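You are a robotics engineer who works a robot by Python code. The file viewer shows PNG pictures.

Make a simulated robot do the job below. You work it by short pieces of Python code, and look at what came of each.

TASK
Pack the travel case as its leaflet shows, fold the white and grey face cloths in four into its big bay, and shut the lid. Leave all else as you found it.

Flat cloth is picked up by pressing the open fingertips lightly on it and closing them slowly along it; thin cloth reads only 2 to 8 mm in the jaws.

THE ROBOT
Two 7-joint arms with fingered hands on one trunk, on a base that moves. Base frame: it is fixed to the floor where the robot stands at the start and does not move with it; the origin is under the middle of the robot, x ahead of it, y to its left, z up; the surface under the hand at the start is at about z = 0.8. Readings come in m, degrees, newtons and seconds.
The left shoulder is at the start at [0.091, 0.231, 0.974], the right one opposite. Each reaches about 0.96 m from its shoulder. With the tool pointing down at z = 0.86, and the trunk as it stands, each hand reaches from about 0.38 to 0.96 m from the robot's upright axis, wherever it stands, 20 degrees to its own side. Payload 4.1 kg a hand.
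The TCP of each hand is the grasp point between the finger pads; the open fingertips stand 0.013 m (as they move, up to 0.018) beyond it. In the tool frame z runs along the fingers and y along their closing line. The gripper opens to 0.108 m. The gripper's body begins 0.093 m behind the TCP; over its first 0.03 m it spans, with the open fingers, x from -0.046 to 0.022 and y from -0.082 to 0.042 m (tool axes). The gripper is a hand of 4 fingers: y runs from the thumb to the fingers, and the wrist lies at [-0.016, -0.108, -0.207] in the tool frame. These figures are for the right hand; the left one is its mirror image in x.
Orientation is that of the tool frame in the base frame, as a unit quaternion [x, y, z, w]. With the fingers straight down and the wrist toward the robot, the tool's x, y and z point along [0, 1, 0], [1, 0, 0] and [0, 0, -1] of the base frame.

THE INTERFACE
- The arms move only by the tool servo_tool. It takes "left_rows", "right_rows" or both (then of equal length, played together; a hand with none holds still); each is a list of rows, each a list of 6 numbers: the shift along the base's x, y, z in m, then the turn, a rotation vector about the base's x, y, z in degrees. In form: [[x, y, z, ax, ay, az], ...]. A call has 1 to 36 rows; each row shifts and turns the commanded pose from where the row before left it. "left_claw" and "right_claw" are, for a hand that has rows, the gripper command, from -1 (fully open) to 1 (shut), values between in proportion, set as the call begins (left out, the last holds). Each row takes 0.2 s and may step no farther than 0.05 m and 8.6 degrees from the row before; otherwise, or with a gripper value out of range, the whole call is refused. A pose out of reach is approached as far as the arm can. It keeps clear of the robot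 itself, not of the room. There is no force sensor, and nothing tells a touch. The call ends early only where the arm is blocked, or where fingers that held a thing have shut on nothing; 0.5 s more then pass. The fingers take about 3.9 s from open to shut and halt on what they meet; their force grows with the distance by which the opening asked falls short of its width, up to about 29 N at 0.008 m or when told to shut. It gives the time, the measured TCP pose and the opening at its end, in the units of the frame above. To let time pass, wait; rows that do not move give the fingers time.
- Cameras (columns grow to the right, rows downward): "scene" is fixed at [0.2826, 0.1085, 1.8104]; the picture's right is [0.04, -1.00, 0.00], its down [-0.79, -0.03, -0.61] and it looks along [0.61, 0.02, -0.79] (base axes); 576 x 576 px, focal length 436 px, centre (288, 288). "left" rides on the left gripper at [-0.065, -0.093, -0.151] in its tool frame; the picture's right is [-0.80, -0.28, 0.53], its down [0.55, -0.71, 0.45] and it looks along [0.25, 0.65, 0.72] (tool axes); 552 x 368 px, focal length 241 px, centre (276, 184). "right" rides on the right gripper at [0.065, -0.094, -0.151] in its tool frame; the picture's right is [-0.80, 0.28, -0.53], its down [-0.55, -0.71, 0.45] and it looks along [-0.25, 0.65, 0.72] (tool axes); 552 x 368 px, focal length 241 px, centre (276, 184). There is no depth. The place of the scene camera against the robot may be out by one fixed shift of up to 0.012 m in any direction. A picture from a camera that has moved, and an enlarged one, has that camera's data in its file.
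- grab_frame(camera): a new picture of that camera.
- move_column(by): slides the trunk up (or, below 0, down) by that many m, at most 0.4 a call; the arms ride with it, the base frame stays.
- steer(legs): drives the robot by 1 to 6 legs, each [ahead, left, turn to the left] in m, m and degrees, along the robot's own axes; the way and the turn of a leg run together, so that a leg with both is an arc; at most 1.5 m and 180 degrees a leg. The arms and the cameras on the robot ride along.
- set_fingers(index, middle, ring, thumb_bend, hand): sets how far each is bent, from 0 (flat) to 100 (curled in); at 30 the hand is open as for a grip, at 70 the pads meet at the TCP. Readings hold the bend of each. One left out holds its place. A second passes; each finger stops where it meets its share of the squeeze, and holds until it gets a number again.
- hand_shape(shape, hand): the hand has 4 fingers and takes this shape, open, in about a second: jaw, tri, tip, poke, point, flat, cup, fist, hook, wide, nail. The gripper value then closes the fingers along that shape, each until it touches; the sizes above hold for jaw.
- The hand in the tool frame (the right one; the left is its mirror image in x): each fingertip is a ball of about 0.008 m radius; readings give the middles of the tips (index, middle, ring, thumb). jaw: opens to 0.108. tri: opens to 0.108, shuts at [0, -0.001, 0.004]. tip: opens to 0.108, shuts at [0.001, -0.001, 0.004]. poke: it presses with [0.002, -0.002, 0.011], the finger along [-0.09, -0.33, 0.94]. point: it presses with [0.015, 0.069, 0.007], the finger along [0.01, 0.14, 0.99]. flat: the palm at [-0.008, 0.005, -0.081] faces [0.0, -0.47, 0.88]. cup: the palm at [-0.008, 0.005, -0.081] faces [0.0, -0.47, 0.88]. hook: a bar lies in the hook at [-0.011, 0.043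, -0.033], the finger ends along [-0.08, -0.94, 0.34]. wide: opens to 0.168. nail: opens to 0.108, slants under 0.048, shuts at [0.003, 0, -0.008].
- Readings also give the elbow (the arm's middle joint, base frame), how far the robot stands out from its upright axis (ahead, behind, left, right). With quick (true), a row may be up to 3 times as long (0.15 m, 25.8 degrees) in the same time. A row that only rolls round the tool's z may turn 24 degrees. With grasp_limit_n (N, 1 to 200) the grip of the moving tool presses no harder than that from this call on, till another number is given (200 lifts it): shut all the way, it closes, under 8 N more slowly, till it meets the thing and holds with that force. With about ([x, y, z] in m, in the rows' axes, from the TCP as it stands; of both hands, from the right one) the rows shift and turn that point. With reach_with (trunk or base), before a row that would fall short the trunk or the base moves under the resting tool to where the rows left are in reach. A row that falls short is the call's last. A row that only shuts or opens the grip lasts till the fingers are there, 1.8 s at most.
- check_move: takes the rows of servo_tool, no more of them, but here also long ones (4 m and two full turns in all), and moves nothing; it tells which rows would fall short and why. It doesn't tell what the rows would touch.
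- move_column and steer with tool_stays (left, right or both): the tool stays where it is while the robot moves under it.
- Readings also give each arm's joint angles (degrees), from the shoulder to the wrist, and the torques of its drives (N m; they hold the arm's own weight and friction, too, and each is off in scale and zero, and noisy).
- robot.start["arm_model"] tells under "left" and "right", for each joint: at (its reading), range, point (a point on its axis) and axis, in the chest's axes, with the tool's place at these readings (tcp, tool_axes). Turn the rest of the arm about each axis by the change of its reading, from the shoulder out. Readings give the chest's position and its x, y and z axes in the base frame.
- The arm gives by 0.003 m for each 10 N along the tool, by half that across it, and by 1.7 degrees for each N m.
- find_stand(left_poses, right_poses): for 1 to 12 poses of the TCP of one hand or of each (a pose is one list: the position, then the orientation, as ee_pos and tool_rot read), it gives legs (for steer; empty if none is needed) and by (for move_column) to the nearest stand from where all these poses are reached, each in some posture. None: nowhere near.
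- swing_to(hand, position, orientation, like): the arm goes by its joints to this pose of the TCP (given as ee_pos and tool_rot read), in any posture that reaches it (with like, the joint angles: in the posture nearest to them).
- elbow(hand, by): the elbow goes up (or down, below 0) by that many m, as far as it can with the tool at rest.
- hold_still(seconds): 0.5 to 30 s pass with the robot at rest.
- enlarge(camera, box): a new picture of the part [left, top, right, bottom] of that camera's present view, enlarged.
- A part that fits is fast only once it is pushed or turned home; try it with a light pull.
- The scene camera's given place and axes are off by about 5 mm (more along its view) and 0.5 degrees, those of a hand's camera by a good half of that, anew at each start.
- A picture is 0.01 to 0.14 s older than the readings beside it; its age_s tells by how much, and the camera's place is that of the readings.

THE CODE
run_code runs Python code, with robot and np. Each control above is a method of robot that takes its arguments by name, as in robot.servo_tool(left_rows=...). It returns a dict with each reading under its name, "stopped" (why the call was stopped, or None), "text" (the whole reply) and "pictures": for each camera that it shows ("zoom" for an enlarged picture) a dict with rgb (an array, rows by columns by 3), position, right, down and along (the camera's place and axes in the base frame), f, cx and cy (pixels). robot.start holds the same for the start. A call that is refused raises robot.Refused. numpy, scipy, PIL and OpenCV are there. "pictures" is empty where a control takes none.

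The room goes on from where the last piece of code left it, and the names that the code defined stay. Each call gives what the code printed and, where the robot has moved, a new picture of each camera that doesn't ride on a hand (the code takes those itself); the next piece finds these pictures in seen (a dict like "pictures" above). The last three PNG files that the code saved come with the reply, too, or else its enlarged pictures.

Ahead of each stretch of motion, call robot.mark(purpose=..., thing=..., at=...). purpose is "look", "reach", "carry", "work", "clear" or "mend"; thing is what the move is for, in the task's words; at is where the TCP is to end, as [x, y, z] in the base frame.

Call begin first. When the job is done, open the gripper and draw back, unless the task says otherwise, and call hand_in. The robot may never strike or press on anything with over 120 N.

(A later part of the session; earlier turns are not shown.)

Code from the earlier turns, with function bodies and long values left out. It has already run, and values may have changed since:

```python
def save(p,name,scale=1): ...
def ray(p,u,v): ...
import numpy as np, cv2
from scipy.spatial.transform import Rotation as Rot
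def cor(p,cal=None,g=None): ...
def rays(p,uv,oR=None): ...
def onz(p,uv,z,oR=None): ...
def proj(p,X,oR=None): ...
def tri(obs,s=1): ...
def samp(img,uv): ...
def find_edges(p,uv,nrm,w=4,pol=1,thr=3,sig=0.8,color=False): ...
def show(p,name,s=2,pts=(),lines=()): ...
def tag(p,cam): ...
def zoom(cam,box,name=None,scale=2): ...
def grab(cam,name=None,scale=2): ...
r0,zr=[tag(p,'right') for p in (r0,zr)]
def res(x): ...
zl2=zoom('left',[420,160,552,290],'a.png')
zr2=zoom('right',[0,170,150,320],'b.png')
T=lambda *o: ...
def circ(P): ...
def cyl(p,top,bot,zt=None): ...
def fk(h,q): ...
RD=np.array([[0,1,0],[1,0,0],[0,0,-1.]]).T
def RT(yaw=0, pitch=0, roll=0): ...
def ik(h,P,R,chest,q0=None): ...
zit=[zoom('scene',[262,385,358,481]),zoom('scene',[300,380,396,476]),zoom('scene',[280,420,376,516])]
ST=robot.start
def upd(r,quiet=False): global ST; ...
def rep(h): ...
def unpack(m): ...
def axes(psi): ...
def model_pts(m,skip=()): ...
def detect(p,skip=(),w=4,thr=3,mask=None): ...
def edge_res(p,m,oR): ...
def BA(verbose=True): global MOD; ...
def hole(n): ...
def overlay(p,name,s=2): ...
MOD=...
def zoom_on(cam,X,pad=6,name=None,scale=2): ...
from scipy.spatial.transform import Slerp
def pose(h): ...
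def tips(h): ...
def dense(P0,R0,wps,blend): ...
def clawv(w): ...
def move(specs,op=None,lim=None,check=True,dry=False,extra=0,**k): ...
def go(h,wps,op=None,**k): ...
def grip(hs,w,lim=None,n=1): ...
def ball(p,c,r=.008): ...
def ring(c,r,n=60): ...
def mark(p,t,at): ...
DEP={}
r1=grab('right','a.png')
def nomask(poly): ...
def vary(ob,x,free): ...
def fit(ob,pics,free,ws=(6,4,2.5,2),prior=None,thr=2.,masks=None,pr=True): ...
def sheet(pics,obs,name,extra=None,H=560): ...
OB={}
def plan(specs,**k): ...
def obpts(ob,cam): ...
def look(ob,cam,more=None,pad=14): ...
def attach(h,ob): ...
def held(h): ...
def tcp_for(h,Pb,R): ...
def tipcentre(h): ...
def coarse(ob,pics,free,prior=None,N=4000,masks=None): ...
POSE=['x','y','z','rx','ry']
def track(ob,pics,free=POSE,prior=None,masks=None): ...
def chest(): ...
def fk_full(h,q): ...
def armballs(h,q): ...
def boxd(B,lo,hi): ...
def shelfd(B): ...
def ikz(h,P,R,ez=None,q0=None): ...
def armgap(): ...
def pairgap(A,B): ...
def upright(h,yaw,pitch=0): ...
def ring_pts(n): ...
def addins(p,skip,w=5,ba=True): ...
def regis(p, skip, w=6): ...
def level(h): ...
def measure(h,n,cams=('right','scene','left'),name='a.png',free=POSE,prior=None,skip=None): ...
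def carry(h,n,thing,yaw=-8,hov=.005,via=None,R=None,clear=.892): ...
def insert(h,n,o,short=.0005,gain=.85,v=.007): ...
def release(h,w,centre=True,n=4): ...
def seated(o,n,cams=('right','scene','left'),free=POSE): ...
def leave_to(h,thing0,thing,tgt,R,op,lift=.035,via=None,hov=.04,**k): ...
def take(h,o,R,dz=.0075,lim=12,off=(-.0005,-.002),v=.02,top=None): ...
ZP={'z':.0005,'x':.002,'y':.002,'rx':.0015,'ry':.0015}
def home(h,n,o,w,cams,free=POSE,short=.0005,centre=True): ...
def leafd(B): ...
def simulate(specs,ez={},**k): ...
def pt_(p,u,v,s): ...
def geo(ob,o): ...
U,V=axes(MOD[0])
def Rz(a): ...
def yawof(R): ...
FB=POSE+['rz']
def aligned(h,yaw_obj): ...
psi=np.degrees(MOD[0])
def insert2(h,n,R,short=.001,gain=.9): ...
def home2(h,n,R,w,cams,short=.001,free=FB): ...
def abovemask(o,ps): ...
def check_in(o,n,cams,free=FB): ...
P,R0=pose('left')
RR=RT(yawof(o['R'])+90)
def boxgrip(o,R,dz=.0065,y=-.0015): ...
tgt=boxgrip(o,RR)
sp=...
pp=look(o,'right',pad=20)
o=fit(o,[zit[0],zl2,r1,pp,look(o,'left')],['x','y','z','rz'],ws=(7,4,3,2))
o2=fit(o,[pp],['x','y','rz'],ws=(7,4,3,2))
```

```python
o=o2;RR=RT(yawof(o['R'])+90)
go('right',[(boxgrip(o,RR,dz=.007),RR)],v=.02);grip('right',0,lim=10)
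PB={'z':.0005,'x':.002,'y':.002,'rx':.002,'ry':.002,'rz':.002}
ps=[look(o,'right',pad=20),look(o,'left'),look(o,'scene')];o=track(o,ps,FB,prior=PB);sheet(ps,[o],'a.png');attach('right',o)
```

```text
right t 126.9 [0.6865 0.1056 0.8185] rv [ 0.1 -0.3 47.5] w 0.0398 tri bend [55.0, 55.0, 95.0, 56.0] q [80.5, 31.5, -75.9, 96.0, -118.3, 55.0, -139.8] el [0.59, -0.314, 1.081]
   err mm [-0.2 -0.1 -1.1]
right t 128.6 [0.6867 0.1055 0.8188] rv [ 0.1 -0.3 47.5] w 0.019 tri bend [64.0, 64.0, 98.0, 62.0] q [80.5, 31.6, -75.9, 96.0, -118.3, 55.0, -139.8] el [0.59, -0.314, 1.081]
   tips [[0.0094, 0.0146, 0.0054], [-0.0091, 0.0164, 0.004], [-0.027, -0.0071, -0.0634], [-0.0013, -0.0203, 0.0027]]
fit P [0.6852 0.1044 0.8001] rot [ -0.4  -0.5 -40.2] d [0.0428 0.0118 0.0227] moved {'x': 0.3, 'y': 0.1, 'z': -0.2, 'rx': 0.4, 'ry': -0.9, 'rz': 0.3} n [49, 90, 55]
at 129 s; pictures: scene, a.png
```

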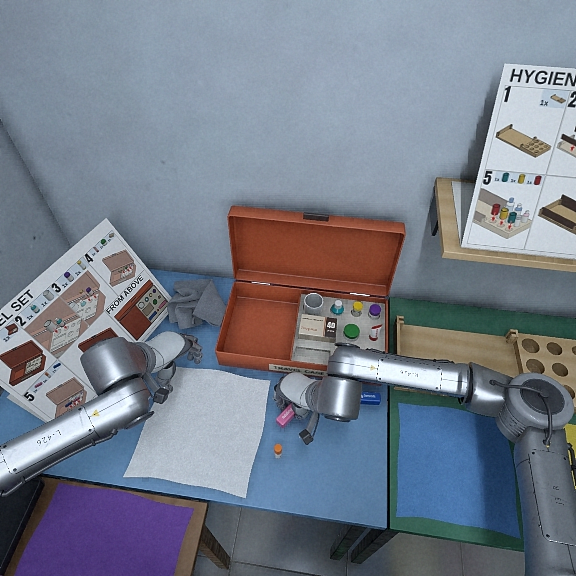

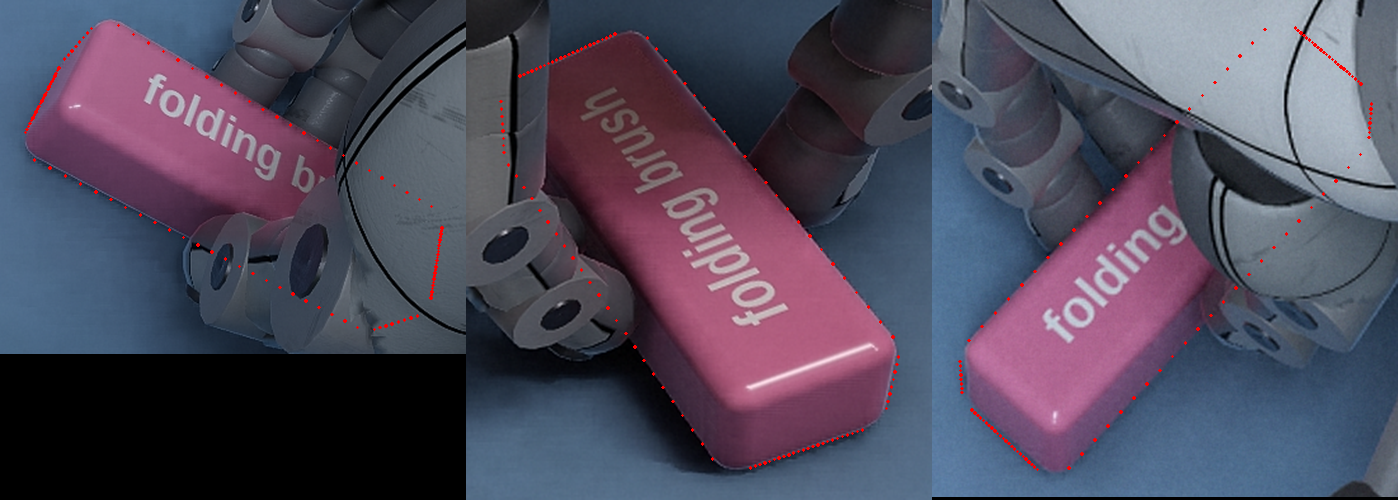

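```python
def carry_box(h,n,thing,yaw,clear=.886,lift=.07):
    R=aligned(h,yaw);H_=hole(n);P,R0=pose(h);print(np.degrees(Rot.from_matrix(R@RD.T).as_rotvec()))
    Rm=Slerp([0,1],Rot.from_matrix([R0,R]))([.1]).as_matrix()[0]
    wps=[(P+[0,0,clear-held(h)['P'][2]],Rm),(tcp_for(h,np.r_[H_[:2],clear],R),R),(tcp_for(h,H_+[0,0,.005],R),R)]
    mark('carry',thing,tcp_for(h,H_-[0,0,DEP[n]],R));go(h,wps,blend=.02)
    print('shelf',shelfd(armballs(h,ST[h+'_joint angles'])).round(3),'armgap',armgap().round(3))
carry_box('right','pnk','pink folding brush',psi-90)
SK=('cup','mw','yel','pur','tube','grn','box','pnk')
for c in('left','right'): regis(zoom_on(c,model_pts(MOD,SK)[0]),SK)
o=measure('right','pnk',free=FB,prior=dict(PB,z=.001))
```

```text
[ 0.5989 -0.4998 -8.1679]
right t 131.5 [ 0.8112 -0.0715  0.8731] rv [ 0.7 -0.2 -8.1] w 0.0197 tri bend [64.0, 64.0, 100.0, 61.0] q [84.5, 43.7, -74.7, 91.2, -123.4, 76.5, -102.4] el [0.571, -0.38, 1.134]
   err mm [ 0.2 -0.4  0.4]
shelf 0.087 armgap 0.284
regis 86 [ 0.05 -0.06 -0.02] [0.5 0.3 0.3] 0.16
regis 96 [ 0.08 -0.   -0.07] [-0.   0.9  0. ] 0.13
fit P [ 0.8091 -0.0703  0.8541] rot [ -1.3   1.7 -96.5] d [0.0428 0.0118 0.0227] moved {'x': -0.2, 'y': 0.4, 'z': 0.0, 'rx': 0.3, 'ry': 0.6, 'rz': -0.2} n [66, 56, 33]
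offset mm [-0.3 -0.   5.1] tilt deg [ 1.8 -0.4] yaw -96.6
at 132 s; pictures: scene, a.png
```

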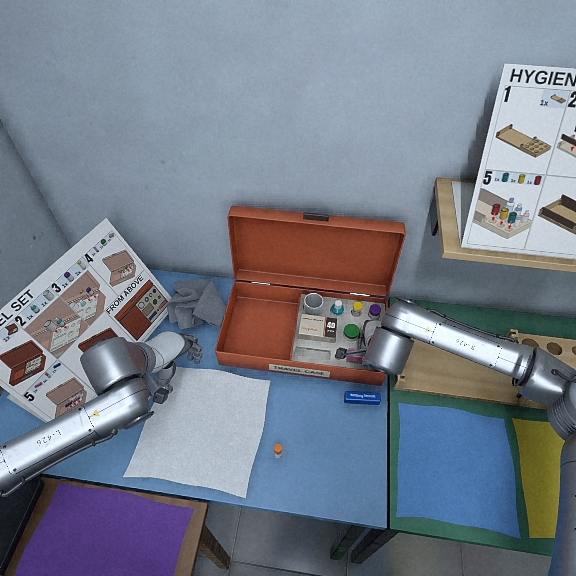

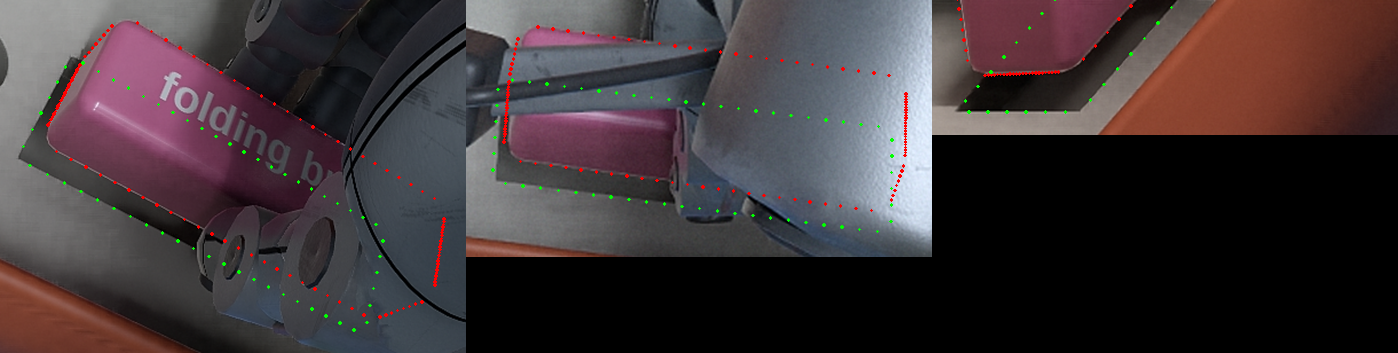

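```python
def home3(h,n,R,w,cams):
    low=min(tips(h)[[0,1,3],2])-.0075-held(h)['P'][2];short=max(.0008,DEP[n]-low+.0003);print('short',short)
    insert2(h,n,R,short);o=check_in(held(h),n,cams)
    if o['P'][2]<hole(n)[2]-.003:
        o=release(h,w);o['P']=np.r_[o['P'][:2],hole(n)[2]-DEP[n]];o['R']=Rz(yawof(o['R']));OB[n]=check_in(o,n,cams)
home3('right','pnk',Rz(.6)@pose('right')[1],.029,('right','scene','left'))
OB['org']=dict(kind='lathe',P=np.array([.5855,.131,.8]),R=np.eye(3),d=np.array([.0083,.051,.031,.003]),
  f=lambda d:([(d[0],d[1]-.0007,'back'),(d[0],d[2],'front'),(d[0],d[3],'front')],[(d[0],.005,d[1]-.002)]))
zo=zoom('scene',[255,428,300,473]);po=look(OB['org'],'left');o=coarse(OB['org'],[zo,zl2,po],['x','y',1,2]);o=fit(o,[zo,zl2,po],['x','y',0,1,2,3],ws=(4,3,2));OB['org']=o;sheet([zo,zl2,po],[o],'b.png')
```

```text
short 0.0039712178619792145
right t 133.0 [ 0.8121 -0.0716  0.8629] rv [ 0.6 -0.2 -7.5] w 0.0197 tri bend [64.0, 64.0, 100.0, 61.0] q [83.7, 43.4, -75.1, 90.9, -124.2, 75.5, -102.6] el [0.571, -0.38, 1.128]
fit P [ 0.8095 -0.0713  0.8455] rot [ -0.4   1.3 -95.5] d [0.0428 0.0118 0.0227] moved {'x': 0.2, 'y': 0.0, 'z': 0.2, 'rx': -0.1, 'ry': -0.9, 'rz': -0.1} n [24, 32, 5]
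pnk offset from seat mm [ 0.1 -1.   6.4] tilt [ 1.1 -0.6] yaw -95.5
right t 135.1 [ 0.8103 -0.0708  0.8628] rv [ 0.7 -0.2 -7.5] w 0.0326 tri bend [60.0, 60.0, 100.0, 55.0] q [83.7, 43.4, -75.2, 91.3, -124.2, 75.7, -102.3] el [0.571, -0.38, 1.128]
   tips [[0.0089, 0.0206, 0.0034], [-0.0097, 0.0208, 0.0041], [-0.0268, -0.0049, -0.0716], [-0.0026, -0.0251, 0.002]]
fit P [ 0.81   -0.0705  0.8411] rot [ -0.3   0.2 -95. ] d [0.0428 0.0118 0.0227] moved {'x': -0.1, 'y': 0.1, 'z': 0.6, 'rx': 0.3, 'ry': -0.4, 'rz': -0.1} n [28, 28, 3]
pnk offset from seat mm [ 0.6 -0.1  2. ] tilt [0.3 0. ] yaw -95.0
fit P [0.5867 0.1302 0.8   ] rot [0. 0. 0.] d [0.0084 0.0508 0.0294 0.0035] moved {'x': 0.0, 'y': -0.0, 0: 0.1, 1: -0.8, 2: 0.0, 3: 0.5} n [99, 97, 0]
at 135 s; pictures: scene, a.png, b.png
```

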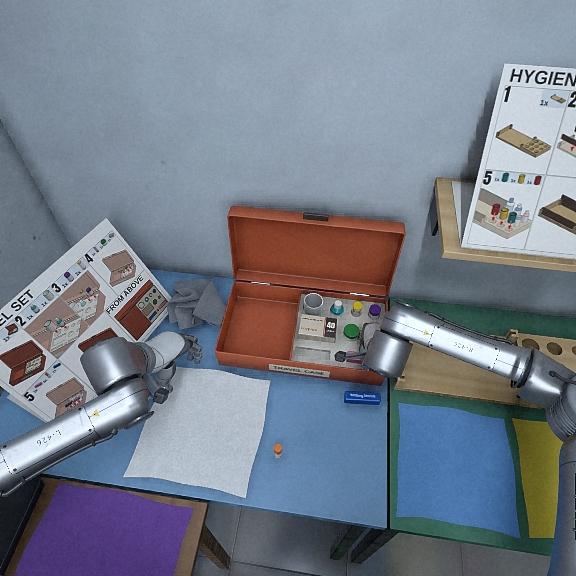

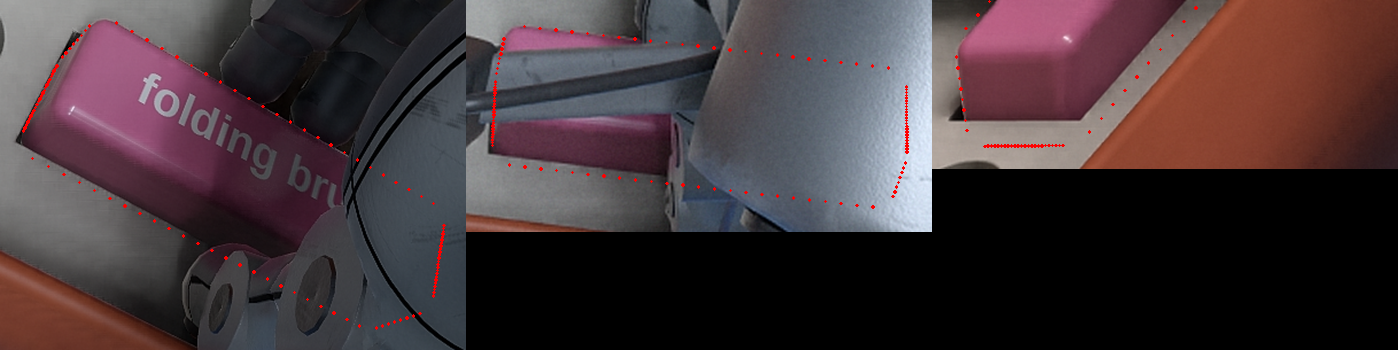

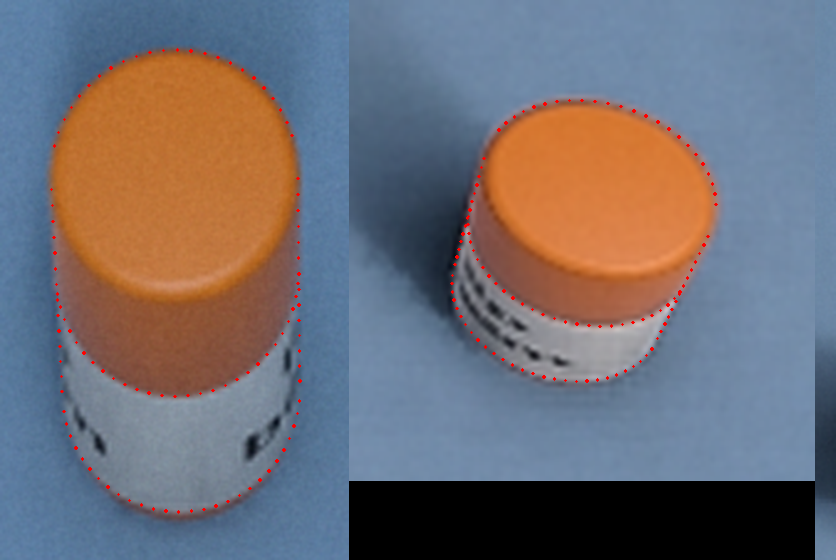

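```python
P,R0=pose('right');RR=RT(12);o=OB['org'];c=o['P']
tgt=np.r_[c[:2],c[2]+o['d'][1]-.011+.0036]-RR@[-.002,-.002,0]
mark('clear','pink folding brush',P+[0,0,.04]);go('right',[(P+[0,0,.024],R0)],v=.02)
mark('reach','orange lip balm',tgt)
go('right',[(P+[-.005,.005,.05],R0),(tgt+[.015,-.015,.06],RR),(tgt+[0,0,.03],RR),(tgt,RR)],op=.036,blend=.025)
po=look(o,'right',pad=20);o2=fit(o,[po],['x','y'],ws=(8,5,3,2),thr=1);sheet([po],[o2],'a.png')
P,R0=pose('right');print('in tool',R0.T@(o2['P']-P))
```

```text
STOPPED: stopped in row 2 (right hand): the held thing left the tool; the commanded pose is now the measured one
right t 135.9 [ 0.8099 -0.0711  0.8858] rv [ 0.6 -0.2 -7.5] w 0.0275 tri bend [58.0, 59.0, 95.0, 60.0] q [85.4, 44.3, -74.3, 91.5, -122.2, 76.9, -103.4] el [0.57, -0.381, 1.141]
   err mm [-0.4 -0.3 -1. ]
Traceback (most recent call last):
  File "code69", line 4, in <module>
    mark('clear','pink folding brush',P+[0,0,.04]);go('right',[(P+[0,0,.024],R0)],v=.02)
                                                   ~~^^^^^^^^^^^^^^^^^^^^^^^^^^^^^^^^^^^
RuntimeError: time: 135.9
left_ee_pos: [0.6995, 0.3396, 0.9593]
left_tool_rot: [0.845, 0.535, 0.001, 0.002]
left_grip_width: 0.0666
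left_shape: tri
left_bend: [45.0, 45.0, 95.0, 45.0]
left_fingertips: [[-0.0099, 0.0411, 0.0034], [0.009, 0.0412, 0.005], [0.0269, -0.0076, -0.0602], [0.0046, -0.0409, 0.0032]]
left_joint angles: [68.2, 95.4, -66.7, 129.8, 78.4, -48.1, 34.2]
left_joint torques: [14.86, 7.14, 8.46, -
at 136 s; pictures: scene
```

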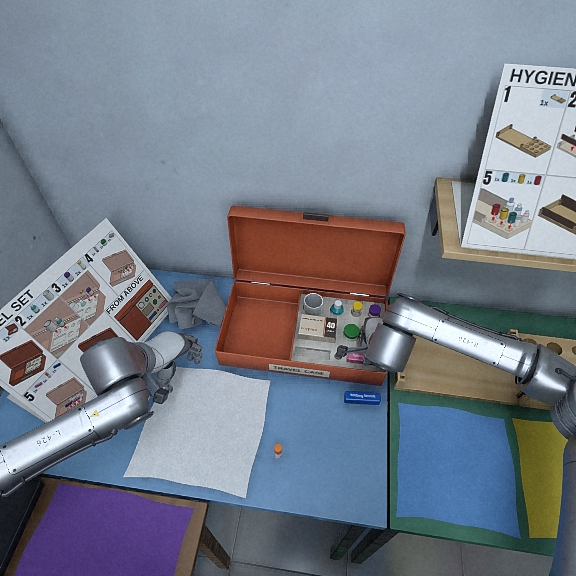

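```python
o=check_in(OB['pnk'],'pnk',('right','scene','left'));zoom('right',[110,150,330,330],'b.png')
```

```text
fit P [ 0.8103 -0.0693  0.8385] rot [ -1.7  -0.6 -95.3] d [0.0428 0.0118 0.0227] moved {'x': 0.2, 'y': -0.1, 'z': -0.6, 'rx': -0.2, 'ry': 0.3, 'rz': -0.2} n [36, 23, 6]
pnk offset from seat mm [ 0.9  1.  -0.6] tilt [0.7 1.4] yaw -95.3
at 136 s; pictures: a.png, b.png
```

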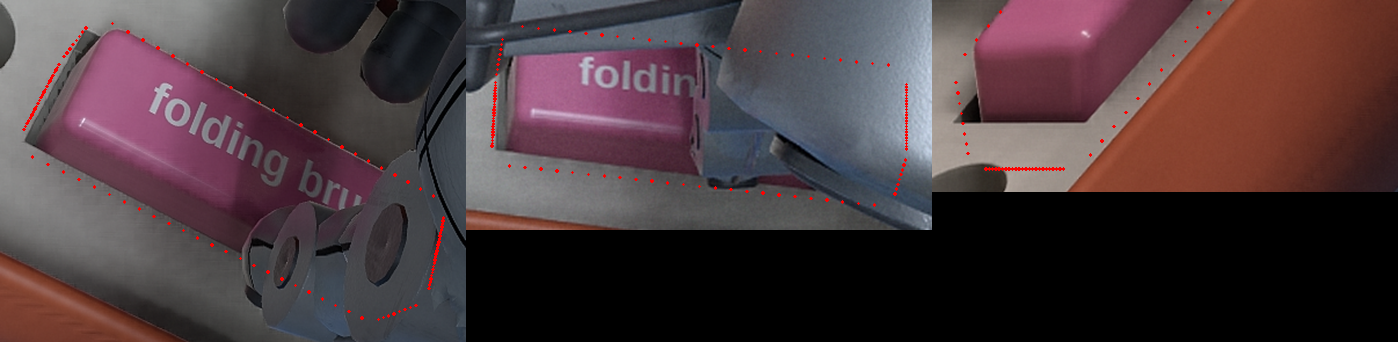

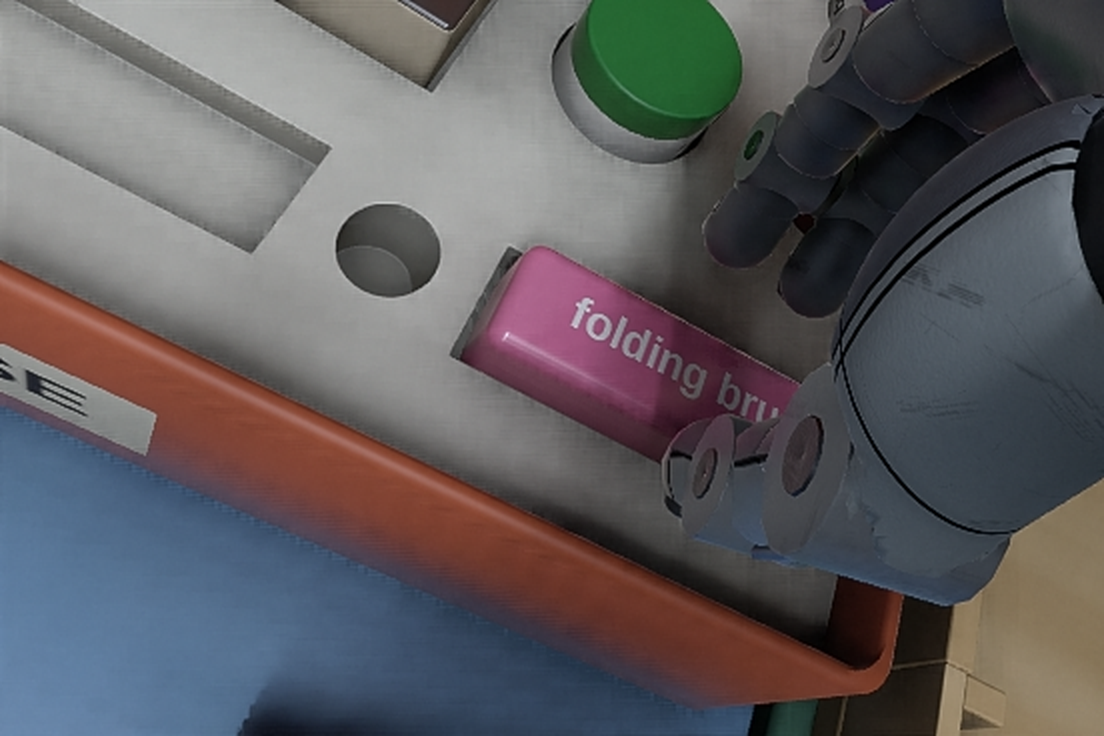

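```python
P,R0=pose('right');o=OB['org']
mark('reach','orange lip balm',tgt)
go('right',[(P+[-.005,.005,.028],R0),(tgt+[.015,-.015,.06],RR),(tgt+[0,0,.03],RR),(tgt,RR)],op=.036,blend=.025)
po=look(o,'right',pad=20);o2=fit(o,[po],['x','y'],ws=(8,5,3,2),thr=1);sheet([po],[o2],'a.png')
P,R0=pose('right');print('in tool',R0.T@(o2['P']-P))
```

```text
right t 138.7 [0.588  0.1325 0.8429] rv [ 0.   0.  11.9] w 0.035 tri bend [57.0, 57.0, 95.0, 57.0] q [89.8, 18.5, -78.1, 109.0, -128.5, 89.3, -82.4] el [0.6, -0.212, 1.121]
   err mm [-0.2 -0.1 -0.5]
fit P [0.5865 0.1304 0.8   ] rot [0. 0. 0.] d [0.0084 0.0508 0.0294 0.0035] moved {'x': -0.1, 'y': 0.2} n [101]
in tool [-0.0018 -0.0019  0.0429]
at 139 s; pictures: scene, a.png
```

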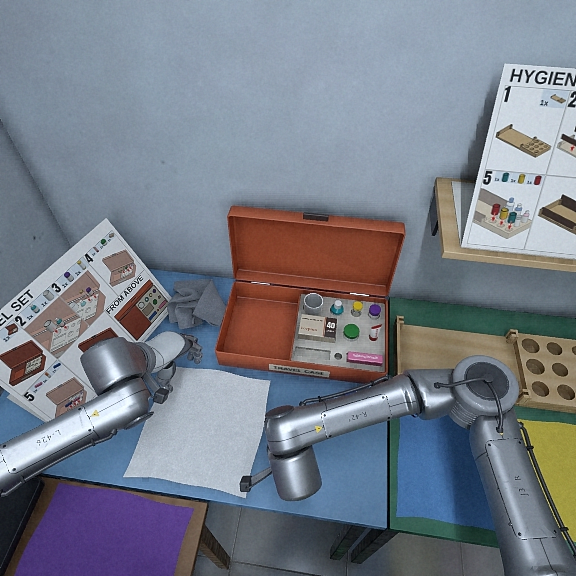

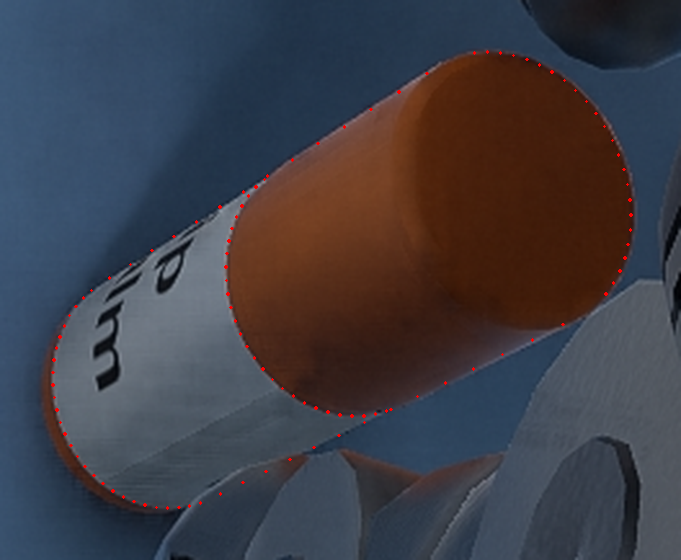

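```python
grip('right',0,lim=9)
ps=[look(o2,'right',pad=24),look(o2,'scene')];o=track(o2,ps,prior={'z':.0005,'rx':.004,'ry':.004});sheet(ps,[o],'a.png');attach('right',o)
```

```text
right t 140.8 [0.5881 0.1323 0.8429] rv [ 0.   0.  11.9] w 0.0105 tri bend [67.0, 66.0, 98.0, 66.0] q [89.8, 18.5, -78.1, 109.1, -128.5, 89.3, -82.3] el [0.6, -0.212, 1.121]
   tips [[0.0093, 0.0117, 0.0041], [-0.0105, 0.0129, 0.0038], [-0.0275, -0.0073, -0.0647], [-0.0002, -0.0137, 0.0034]]
fit P [0.5859 0.1296 0.801 ] rot [-3.3  5.9  0. ] d [0.0084 0.0508 0.0294 0.0035] moved {'x': -0.6, 'y': 0.1, 'z': 0.5, 'rx': -0.1, 'ry': 0.9} n [80, 45]
at 141 s; pictures: scene, a.png
```

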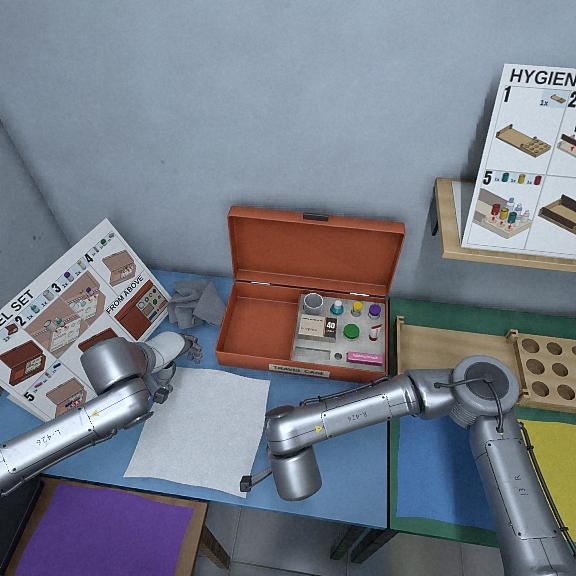

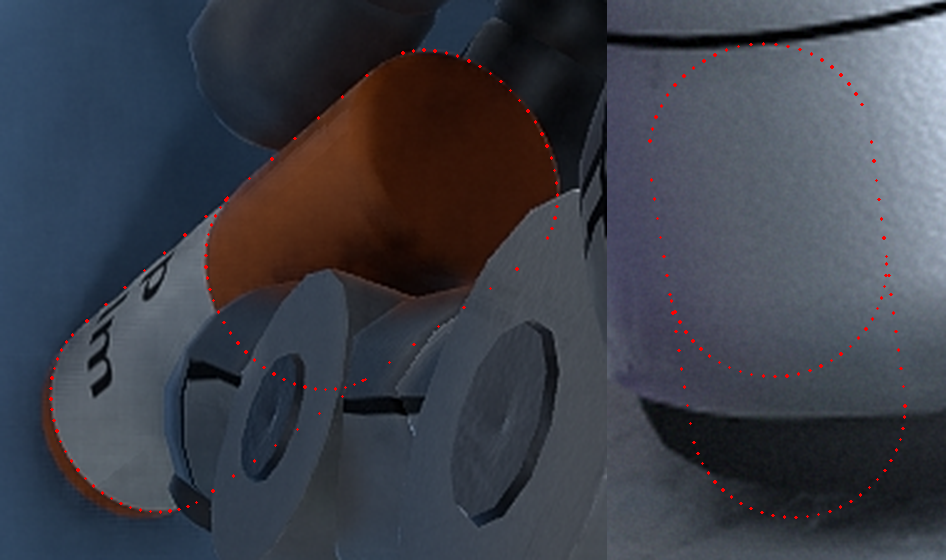

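```python
carry('right','org','orange lip balm',yaw=0,clear=.885,hov=.006)
SK=('cup','mw','yel','pur','tube','grn','box','pnk','org')
regis(zoom_on('right',model_pts(MOD,SK)[0]),SK)
o=measure('right','org',prior=dict(ZP,z=.001,rx=.003,ry=.003))
```

```text
right t 143.4 [ 0.814 -0.006  0.897] rv [ 1.9 -6.4  0. ] w 0.0088 tri bend [67.0, 67.0, 100.0, 67.0] q [87.3, 38.7, -75.0, 91.8, -128.1, 73.4, -102.2] el [0.583, -0.345, 1.146]
   err mm [-0.1 -0.1  0. ]
shelf 0.11 armgap 0.236
regis 56 [ 0.05 -0.01 -0.06] [0.1 0.3 0.1] 0.1
fit P [ 0.8169 -0.0068  0.8539] rot [ -0.1  -0.1 -11.9] d [0.0084 0.0508 0.0294 0.0035] moved {'x': -0.1, 'y': -0.1, 'z': -0.3, 'rx': -0.1, 'ry': 0.6} n [56, 49, 48]
offset mm [ 0.8 -0.1  4.9] tilt deg [-0.1  0.1] yaw -11.9
at 143 s; pictures: scene, a.png
```

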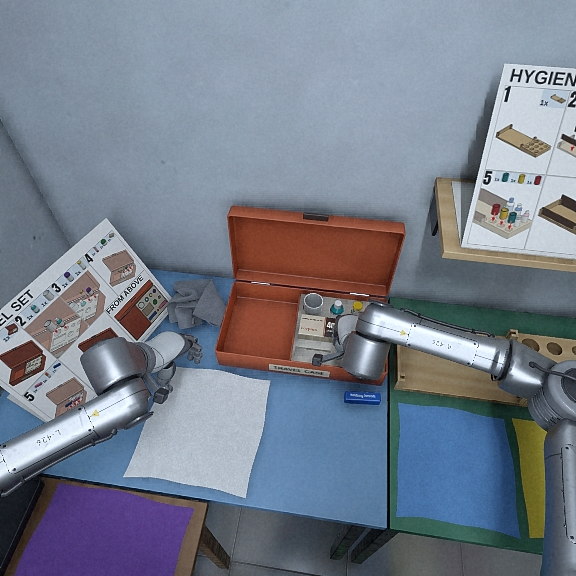

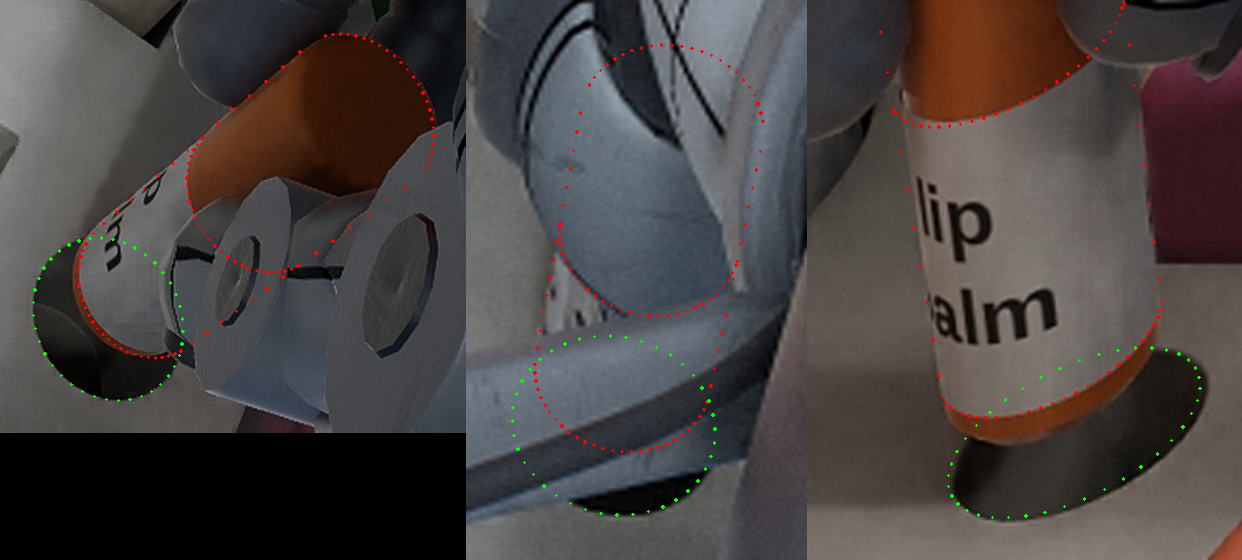

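```python
o=dict(o);o['P']=o['P']+[.0003,0,0]
insert('right','org',o,short=.0008)
o=check_in(held('right'),'org',('right','left'),free=POSE)
if o['P'][2]<hole('org')[2]-.015:
    o=release('right',.028);OB['org']=check_in(o,'org',('right','left'),free=POSE)
o=fit(OB['blu'],[zit[1],zr2],['x','y','z','rz'],ws=(4,3,2));OB['blu']=o
```

```text
right t 145.2 [ 0.8135 -0.0061  0.8719] rv [ 1.9 -6.4  0. ] w 0.0099 tri bend [68.0, 67.0, 100.0, 66.0] q [85.6, 37.9, -76.1, 91.7, -130.3, 72.3, -100.7] el [0.584, -0.343, 1.132]
   z err mm 0.1
fit P [ 0.8156 -0.0069  0.8298] rot [ -0.1   0.1 -11.9] d [0.0084 0.0508 0.0294 0.0035] moved {'x': -0.6, 'y': 0.6, 'z': 0.3, 'rx': 0.5, 'ry': 0.6} n [36, 27]
org offset from seat mm [-0.5 -0.2  1.9] tilt [0.1 0.1] yaw -11.9
right t 147.2 [ 0.8161 -0.0056  0.8723] rv [ 1.9 -6.4  0.2] w 0.0292 tri bend [59.0, 60.0, 95.0, 58.0] q [85.6, 37.8, -76.1, 91.2, -130.2, 72.0, -101.1] el [0.585, -0.342, 1.132]
   tips [[0.0106, 0.0219, 0.0038], [-0.0089, 0.0223, 0.0039], [-0.0271, -0.0086, -0.0608], [-0.001, -0.0213, 0.0034]]
fit P [ 0.815  -0.0062  0.828 ] rot [ -0.1   1.2 -11.9] d [0.0084 0.0508 0.0294 0.0035] moved {'x': -0.8, 'y': 0.5, 'z': 0.4, 'rx': 0.5, 'ry': 0.8} n [44, 40]
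org offset from seat mm [-1.1  0.5  0.1] tilt [1.2 0. ] yaw -11.9
fit P [ 0.7259 -0.0655  0.7989] rot [ 0.   0.  88.9] d [0.0429 0.0116 0.0229] moved {'x': -0.1, 'y': -0.4, 'z': 0.0, 'rz': 0.0} n [102, 85]
at 147 s; pictures: scene, a.png
```

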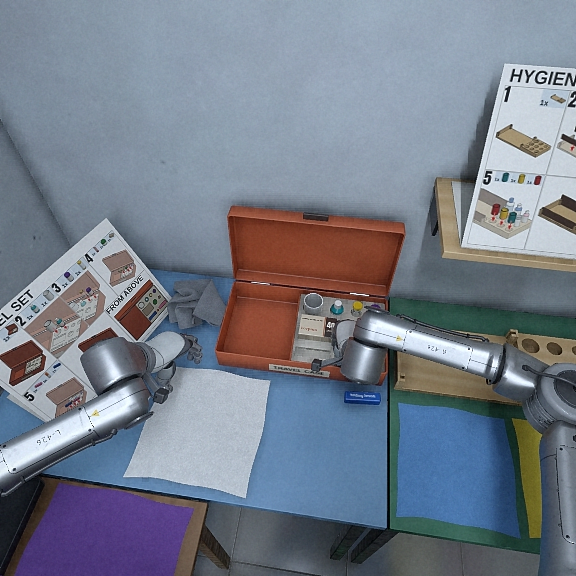

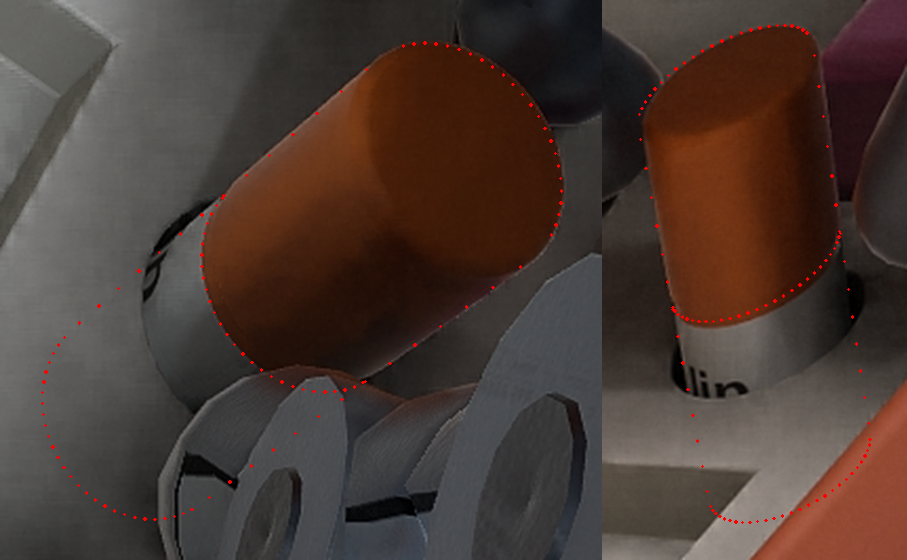

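```python
Rc=np.array([[-0.80,0.28,-0.53],[-0.55,-0.71,0.45],[-0.25,0.65,0.72]]).T
P0r,R0r=np.array(robot.start['right_ee_pos']),Rot.from_quat(robot.start['right_tool_rot']).as_matrix()
oc,Rcam=cor(r0);oc=R0r.T@(oc-P0r);Rcam=R0r.T@Rcam
def intool(u,v,x):
    d=Rcam@np.array([(u/2-276)/r0['f'],(v/2-184)/r0['f'],1]);return oc+d*(x-oc[0])/d[0]
for w,pip,dip in ((.108,(595,309),(564,334)),(.043,(583,313),(543,362)),(.011,(569,349),(528,401))):
    print(w,[ (intool(*pip,x).round(4),intool(*dip,x).round(4)) for x in (.019,)])
for w,mcp,ip in ((.108,(563,537),(502,612)),(.043,(561,537),(513,551)),(.011,(565,509),(520,505))):
    print('thumb',w,intool(*mcp,.012).round(4),intool(*ip,.009).round(4))
# triangulate the right index joints now, with the left camera
lz=zoom_on('left',np.array([[.79,0,.86],[.88,0,.86],[.88,0,.96],[.79,0,.96]]),name='a.png');rz_=zoom('right',[220,130,340,300],'b.png')
zf=zoom('scene',[335,355,400,420],'c.png',1.5)
```

```text
0.108 [(array([ 0.019 ,  0.0398, -0.0448]), array([ 0.019 ,  0.0427, -0.0234]))]
0.043 [(array([ 0.019 ,  0.046 , -0.0349]), array([ 0.019 ,  0.0343, -0.0123]))]
0.011 [(array([ 0.019 ,  0.0261, -0.0345]), array([ 0.019 ,  0.0128, -0.0138]))]
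thumb 0.108 [ 0.012  -0.0459 -0.0553] [ 0.009  -0.0589 -0.0295]
thumb 0.043 [ 0.012  -0.0457 -0.0544] [ 0.009  -0.0417 -0.0233]
thumb 0.011 [ 0.012  -0.038  -0.0524] [ 0.009  -0.0252 -0.0163]
at 147 s; pictures: a.png, b.png, c.png
```

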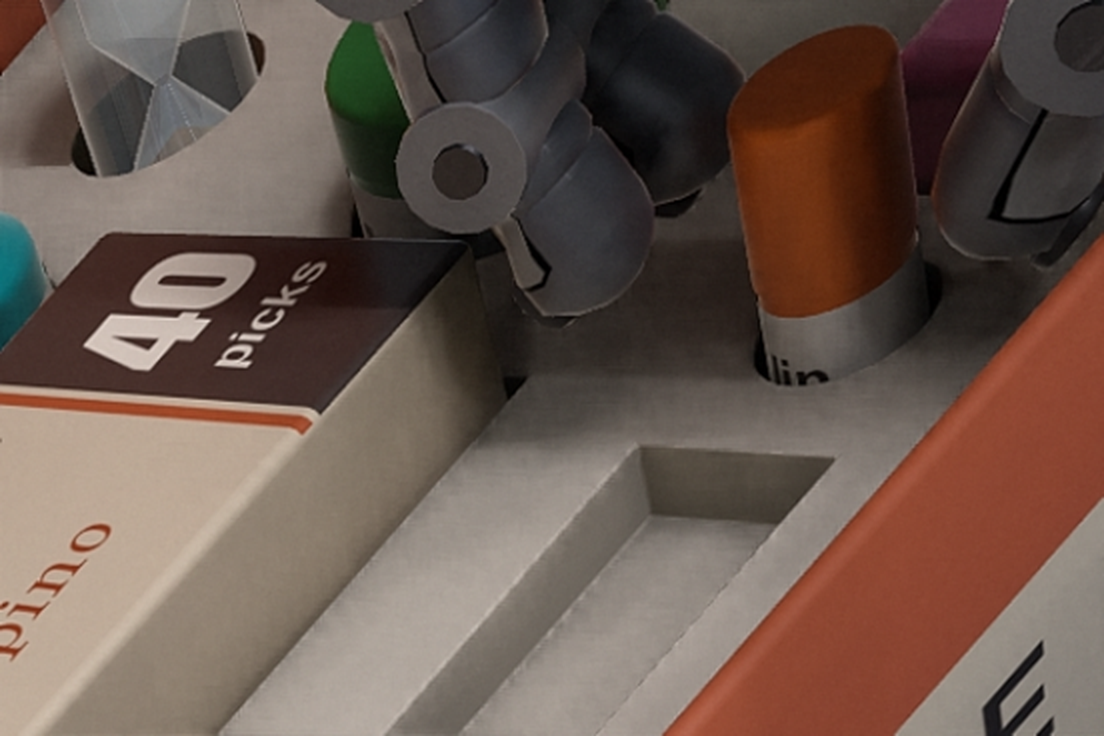

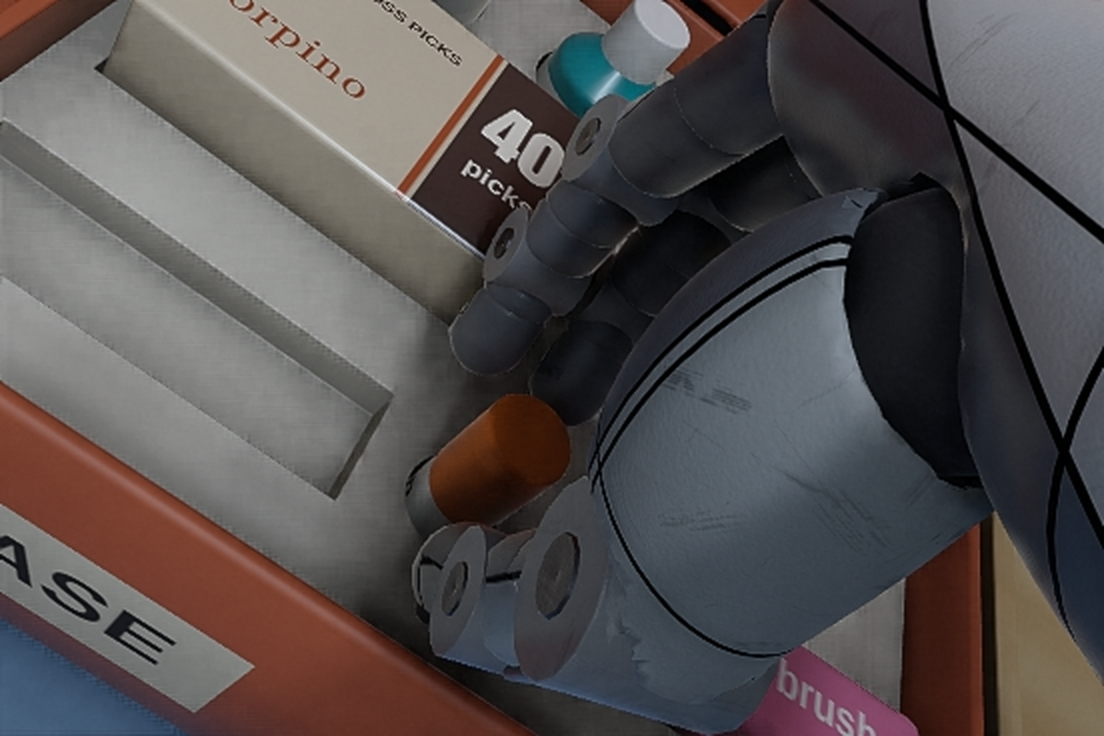

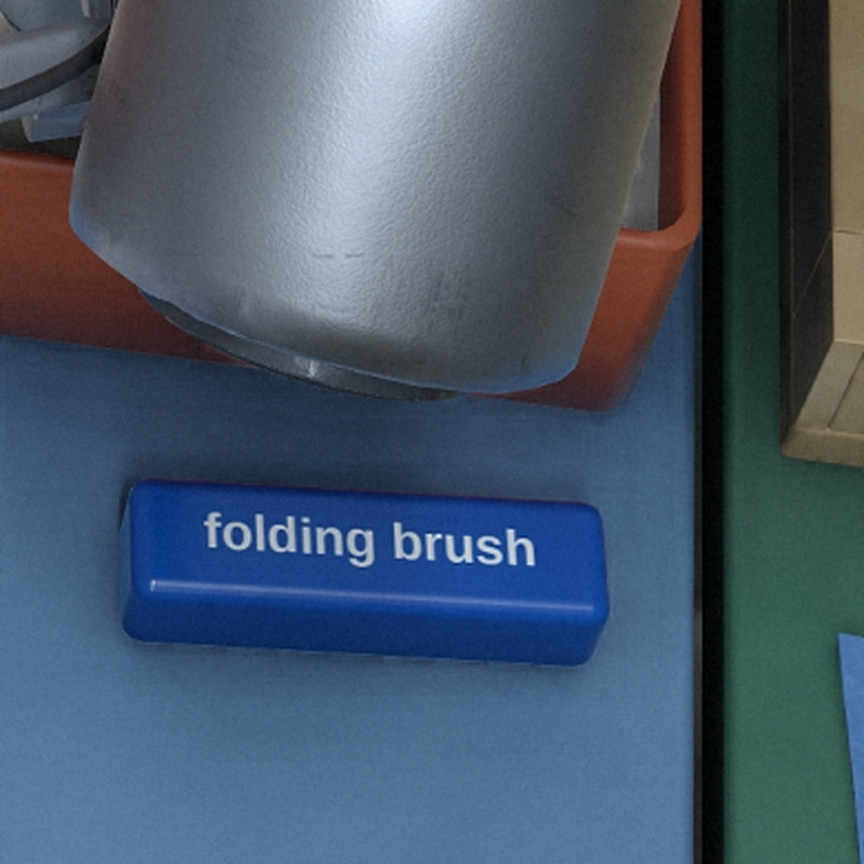

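```python
P,R0=pose('right');X,e=tri([(lz,461,173),(rz_,503,243)],2);t=R0.T@(X-P);print('DIP',t,e)
o_,d_=rays(rz_,np.array([588,136])/2);o_=R0.T@(o_-P);d_=R0.T@d_
for x in (t[0],t[0]+.001): print('PIP',o_+d_*(x-o_[0])/d_[0])
W_=onz(zf,np.array([(0,336),(606,409)])/1.5,.8005);print('wall foot',W_, 'rim',onz(zf,np.array([(0,160),(650,243)])/1.5,.866))
print(OB['blu']['P'],(W_[:,:2]-OB['blu']['P'][:2])@U)
```

```text
DIP [ 0.0188  0.0301 -0.0097] [0.4, 0.4]
PIP [ 0.0188  0.0433 -0.0316]
PIP [ 0.0198  0.0402 -0.0343]
wall foot [[ 0.7749 -0.0024  0.8005]
 [ 0.7648 -0.1152  0.8005]] rim [[ 0.7772  0.0037  0.866 ]
 [ 0.7656 -0.1117  0.866 ]]
[ 0.7259 -0.0655  0.7989] [0.0422 0.0438]
at 147 s; pictures: none, as the robot has not moved
```

```python
P,R0=pose('right');o=OB['blu'];RR=RT(yawof(o['R'])-90)
mark('clear','orange lip balm',P+[0,0,.04]);go('right',[(P+[0,0,.028],R0)],v=.02)
tgt=np.r_[o['P'][:2],.8223-.0062+.004]-RR@[0,.062-.0228,0]
mark('reach','blue folding brush',tgt)
go('right',[(P+[-.03,-.008,.055],R0),(tgt+[-.003,0,.10],RR),(tgt+[0,0,.06],RR)],op=.108,blend=.03,n=13)
print(ST['right_fingertips'])
pb_=look(o,'right',pad=30);o2=fit(o,[pb_,zf],['x','y','z','rz'],ws=(7,4,3,2));sheet([pb_,zf],[o2],'a.png')
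zoom('scene',[335,355,400,420],'b.png',1.5);zoom_on('left',np.array([[.70,-.06,.8],[.79,-.06,.8],[.79,-.06,.97],[.70,-.06,.97]]),name='c.png')
```

```text
right t 148.0 [ 0.8156 -0.0056  0.8999] rv [ 1.9 -6.4  0. ] w 0.0292 tri bend [59.0, 60.0, 95.0, 58.0] q [86.9, 38.6, -73.9, 91.5, -128.3, 74.0, -103.0] el [0.583, -0.345, 1.143]
   err mm [-0.5  0.  -0.4]
right t 151.1 [ 0.6873 -0.0643  0.8806] rv [ 0.3  0.  -1. ] w 0.1037 tri bend [30.0, 31.0, 95.0, 31.0] q [84.7, 48.6, -74.7, 115.4, -124.1, 83.3, -91.8] el [0.558, -0.408, 1.149]
   err mm [0.6 0.4 0.5]
[[0.01, 0.0624, 0.0041], [-0.0091, 0.0611, 0.0042], [-0.0271, -0.0086, -0.0608], [-0.0067, -0.0612, 0.0018]]
fit P [ 0.7267 -0.0658  0.7974] rot [ 0.  0. 89.] d [0.0429 0.0116 0.0229] moved {'x': 0.8, 'y': -0.4, 'z': -1.5, 'rz': 0.1} n [82, 105]
at 151 s; pictures: scene, a.png, b.png, c.png
```

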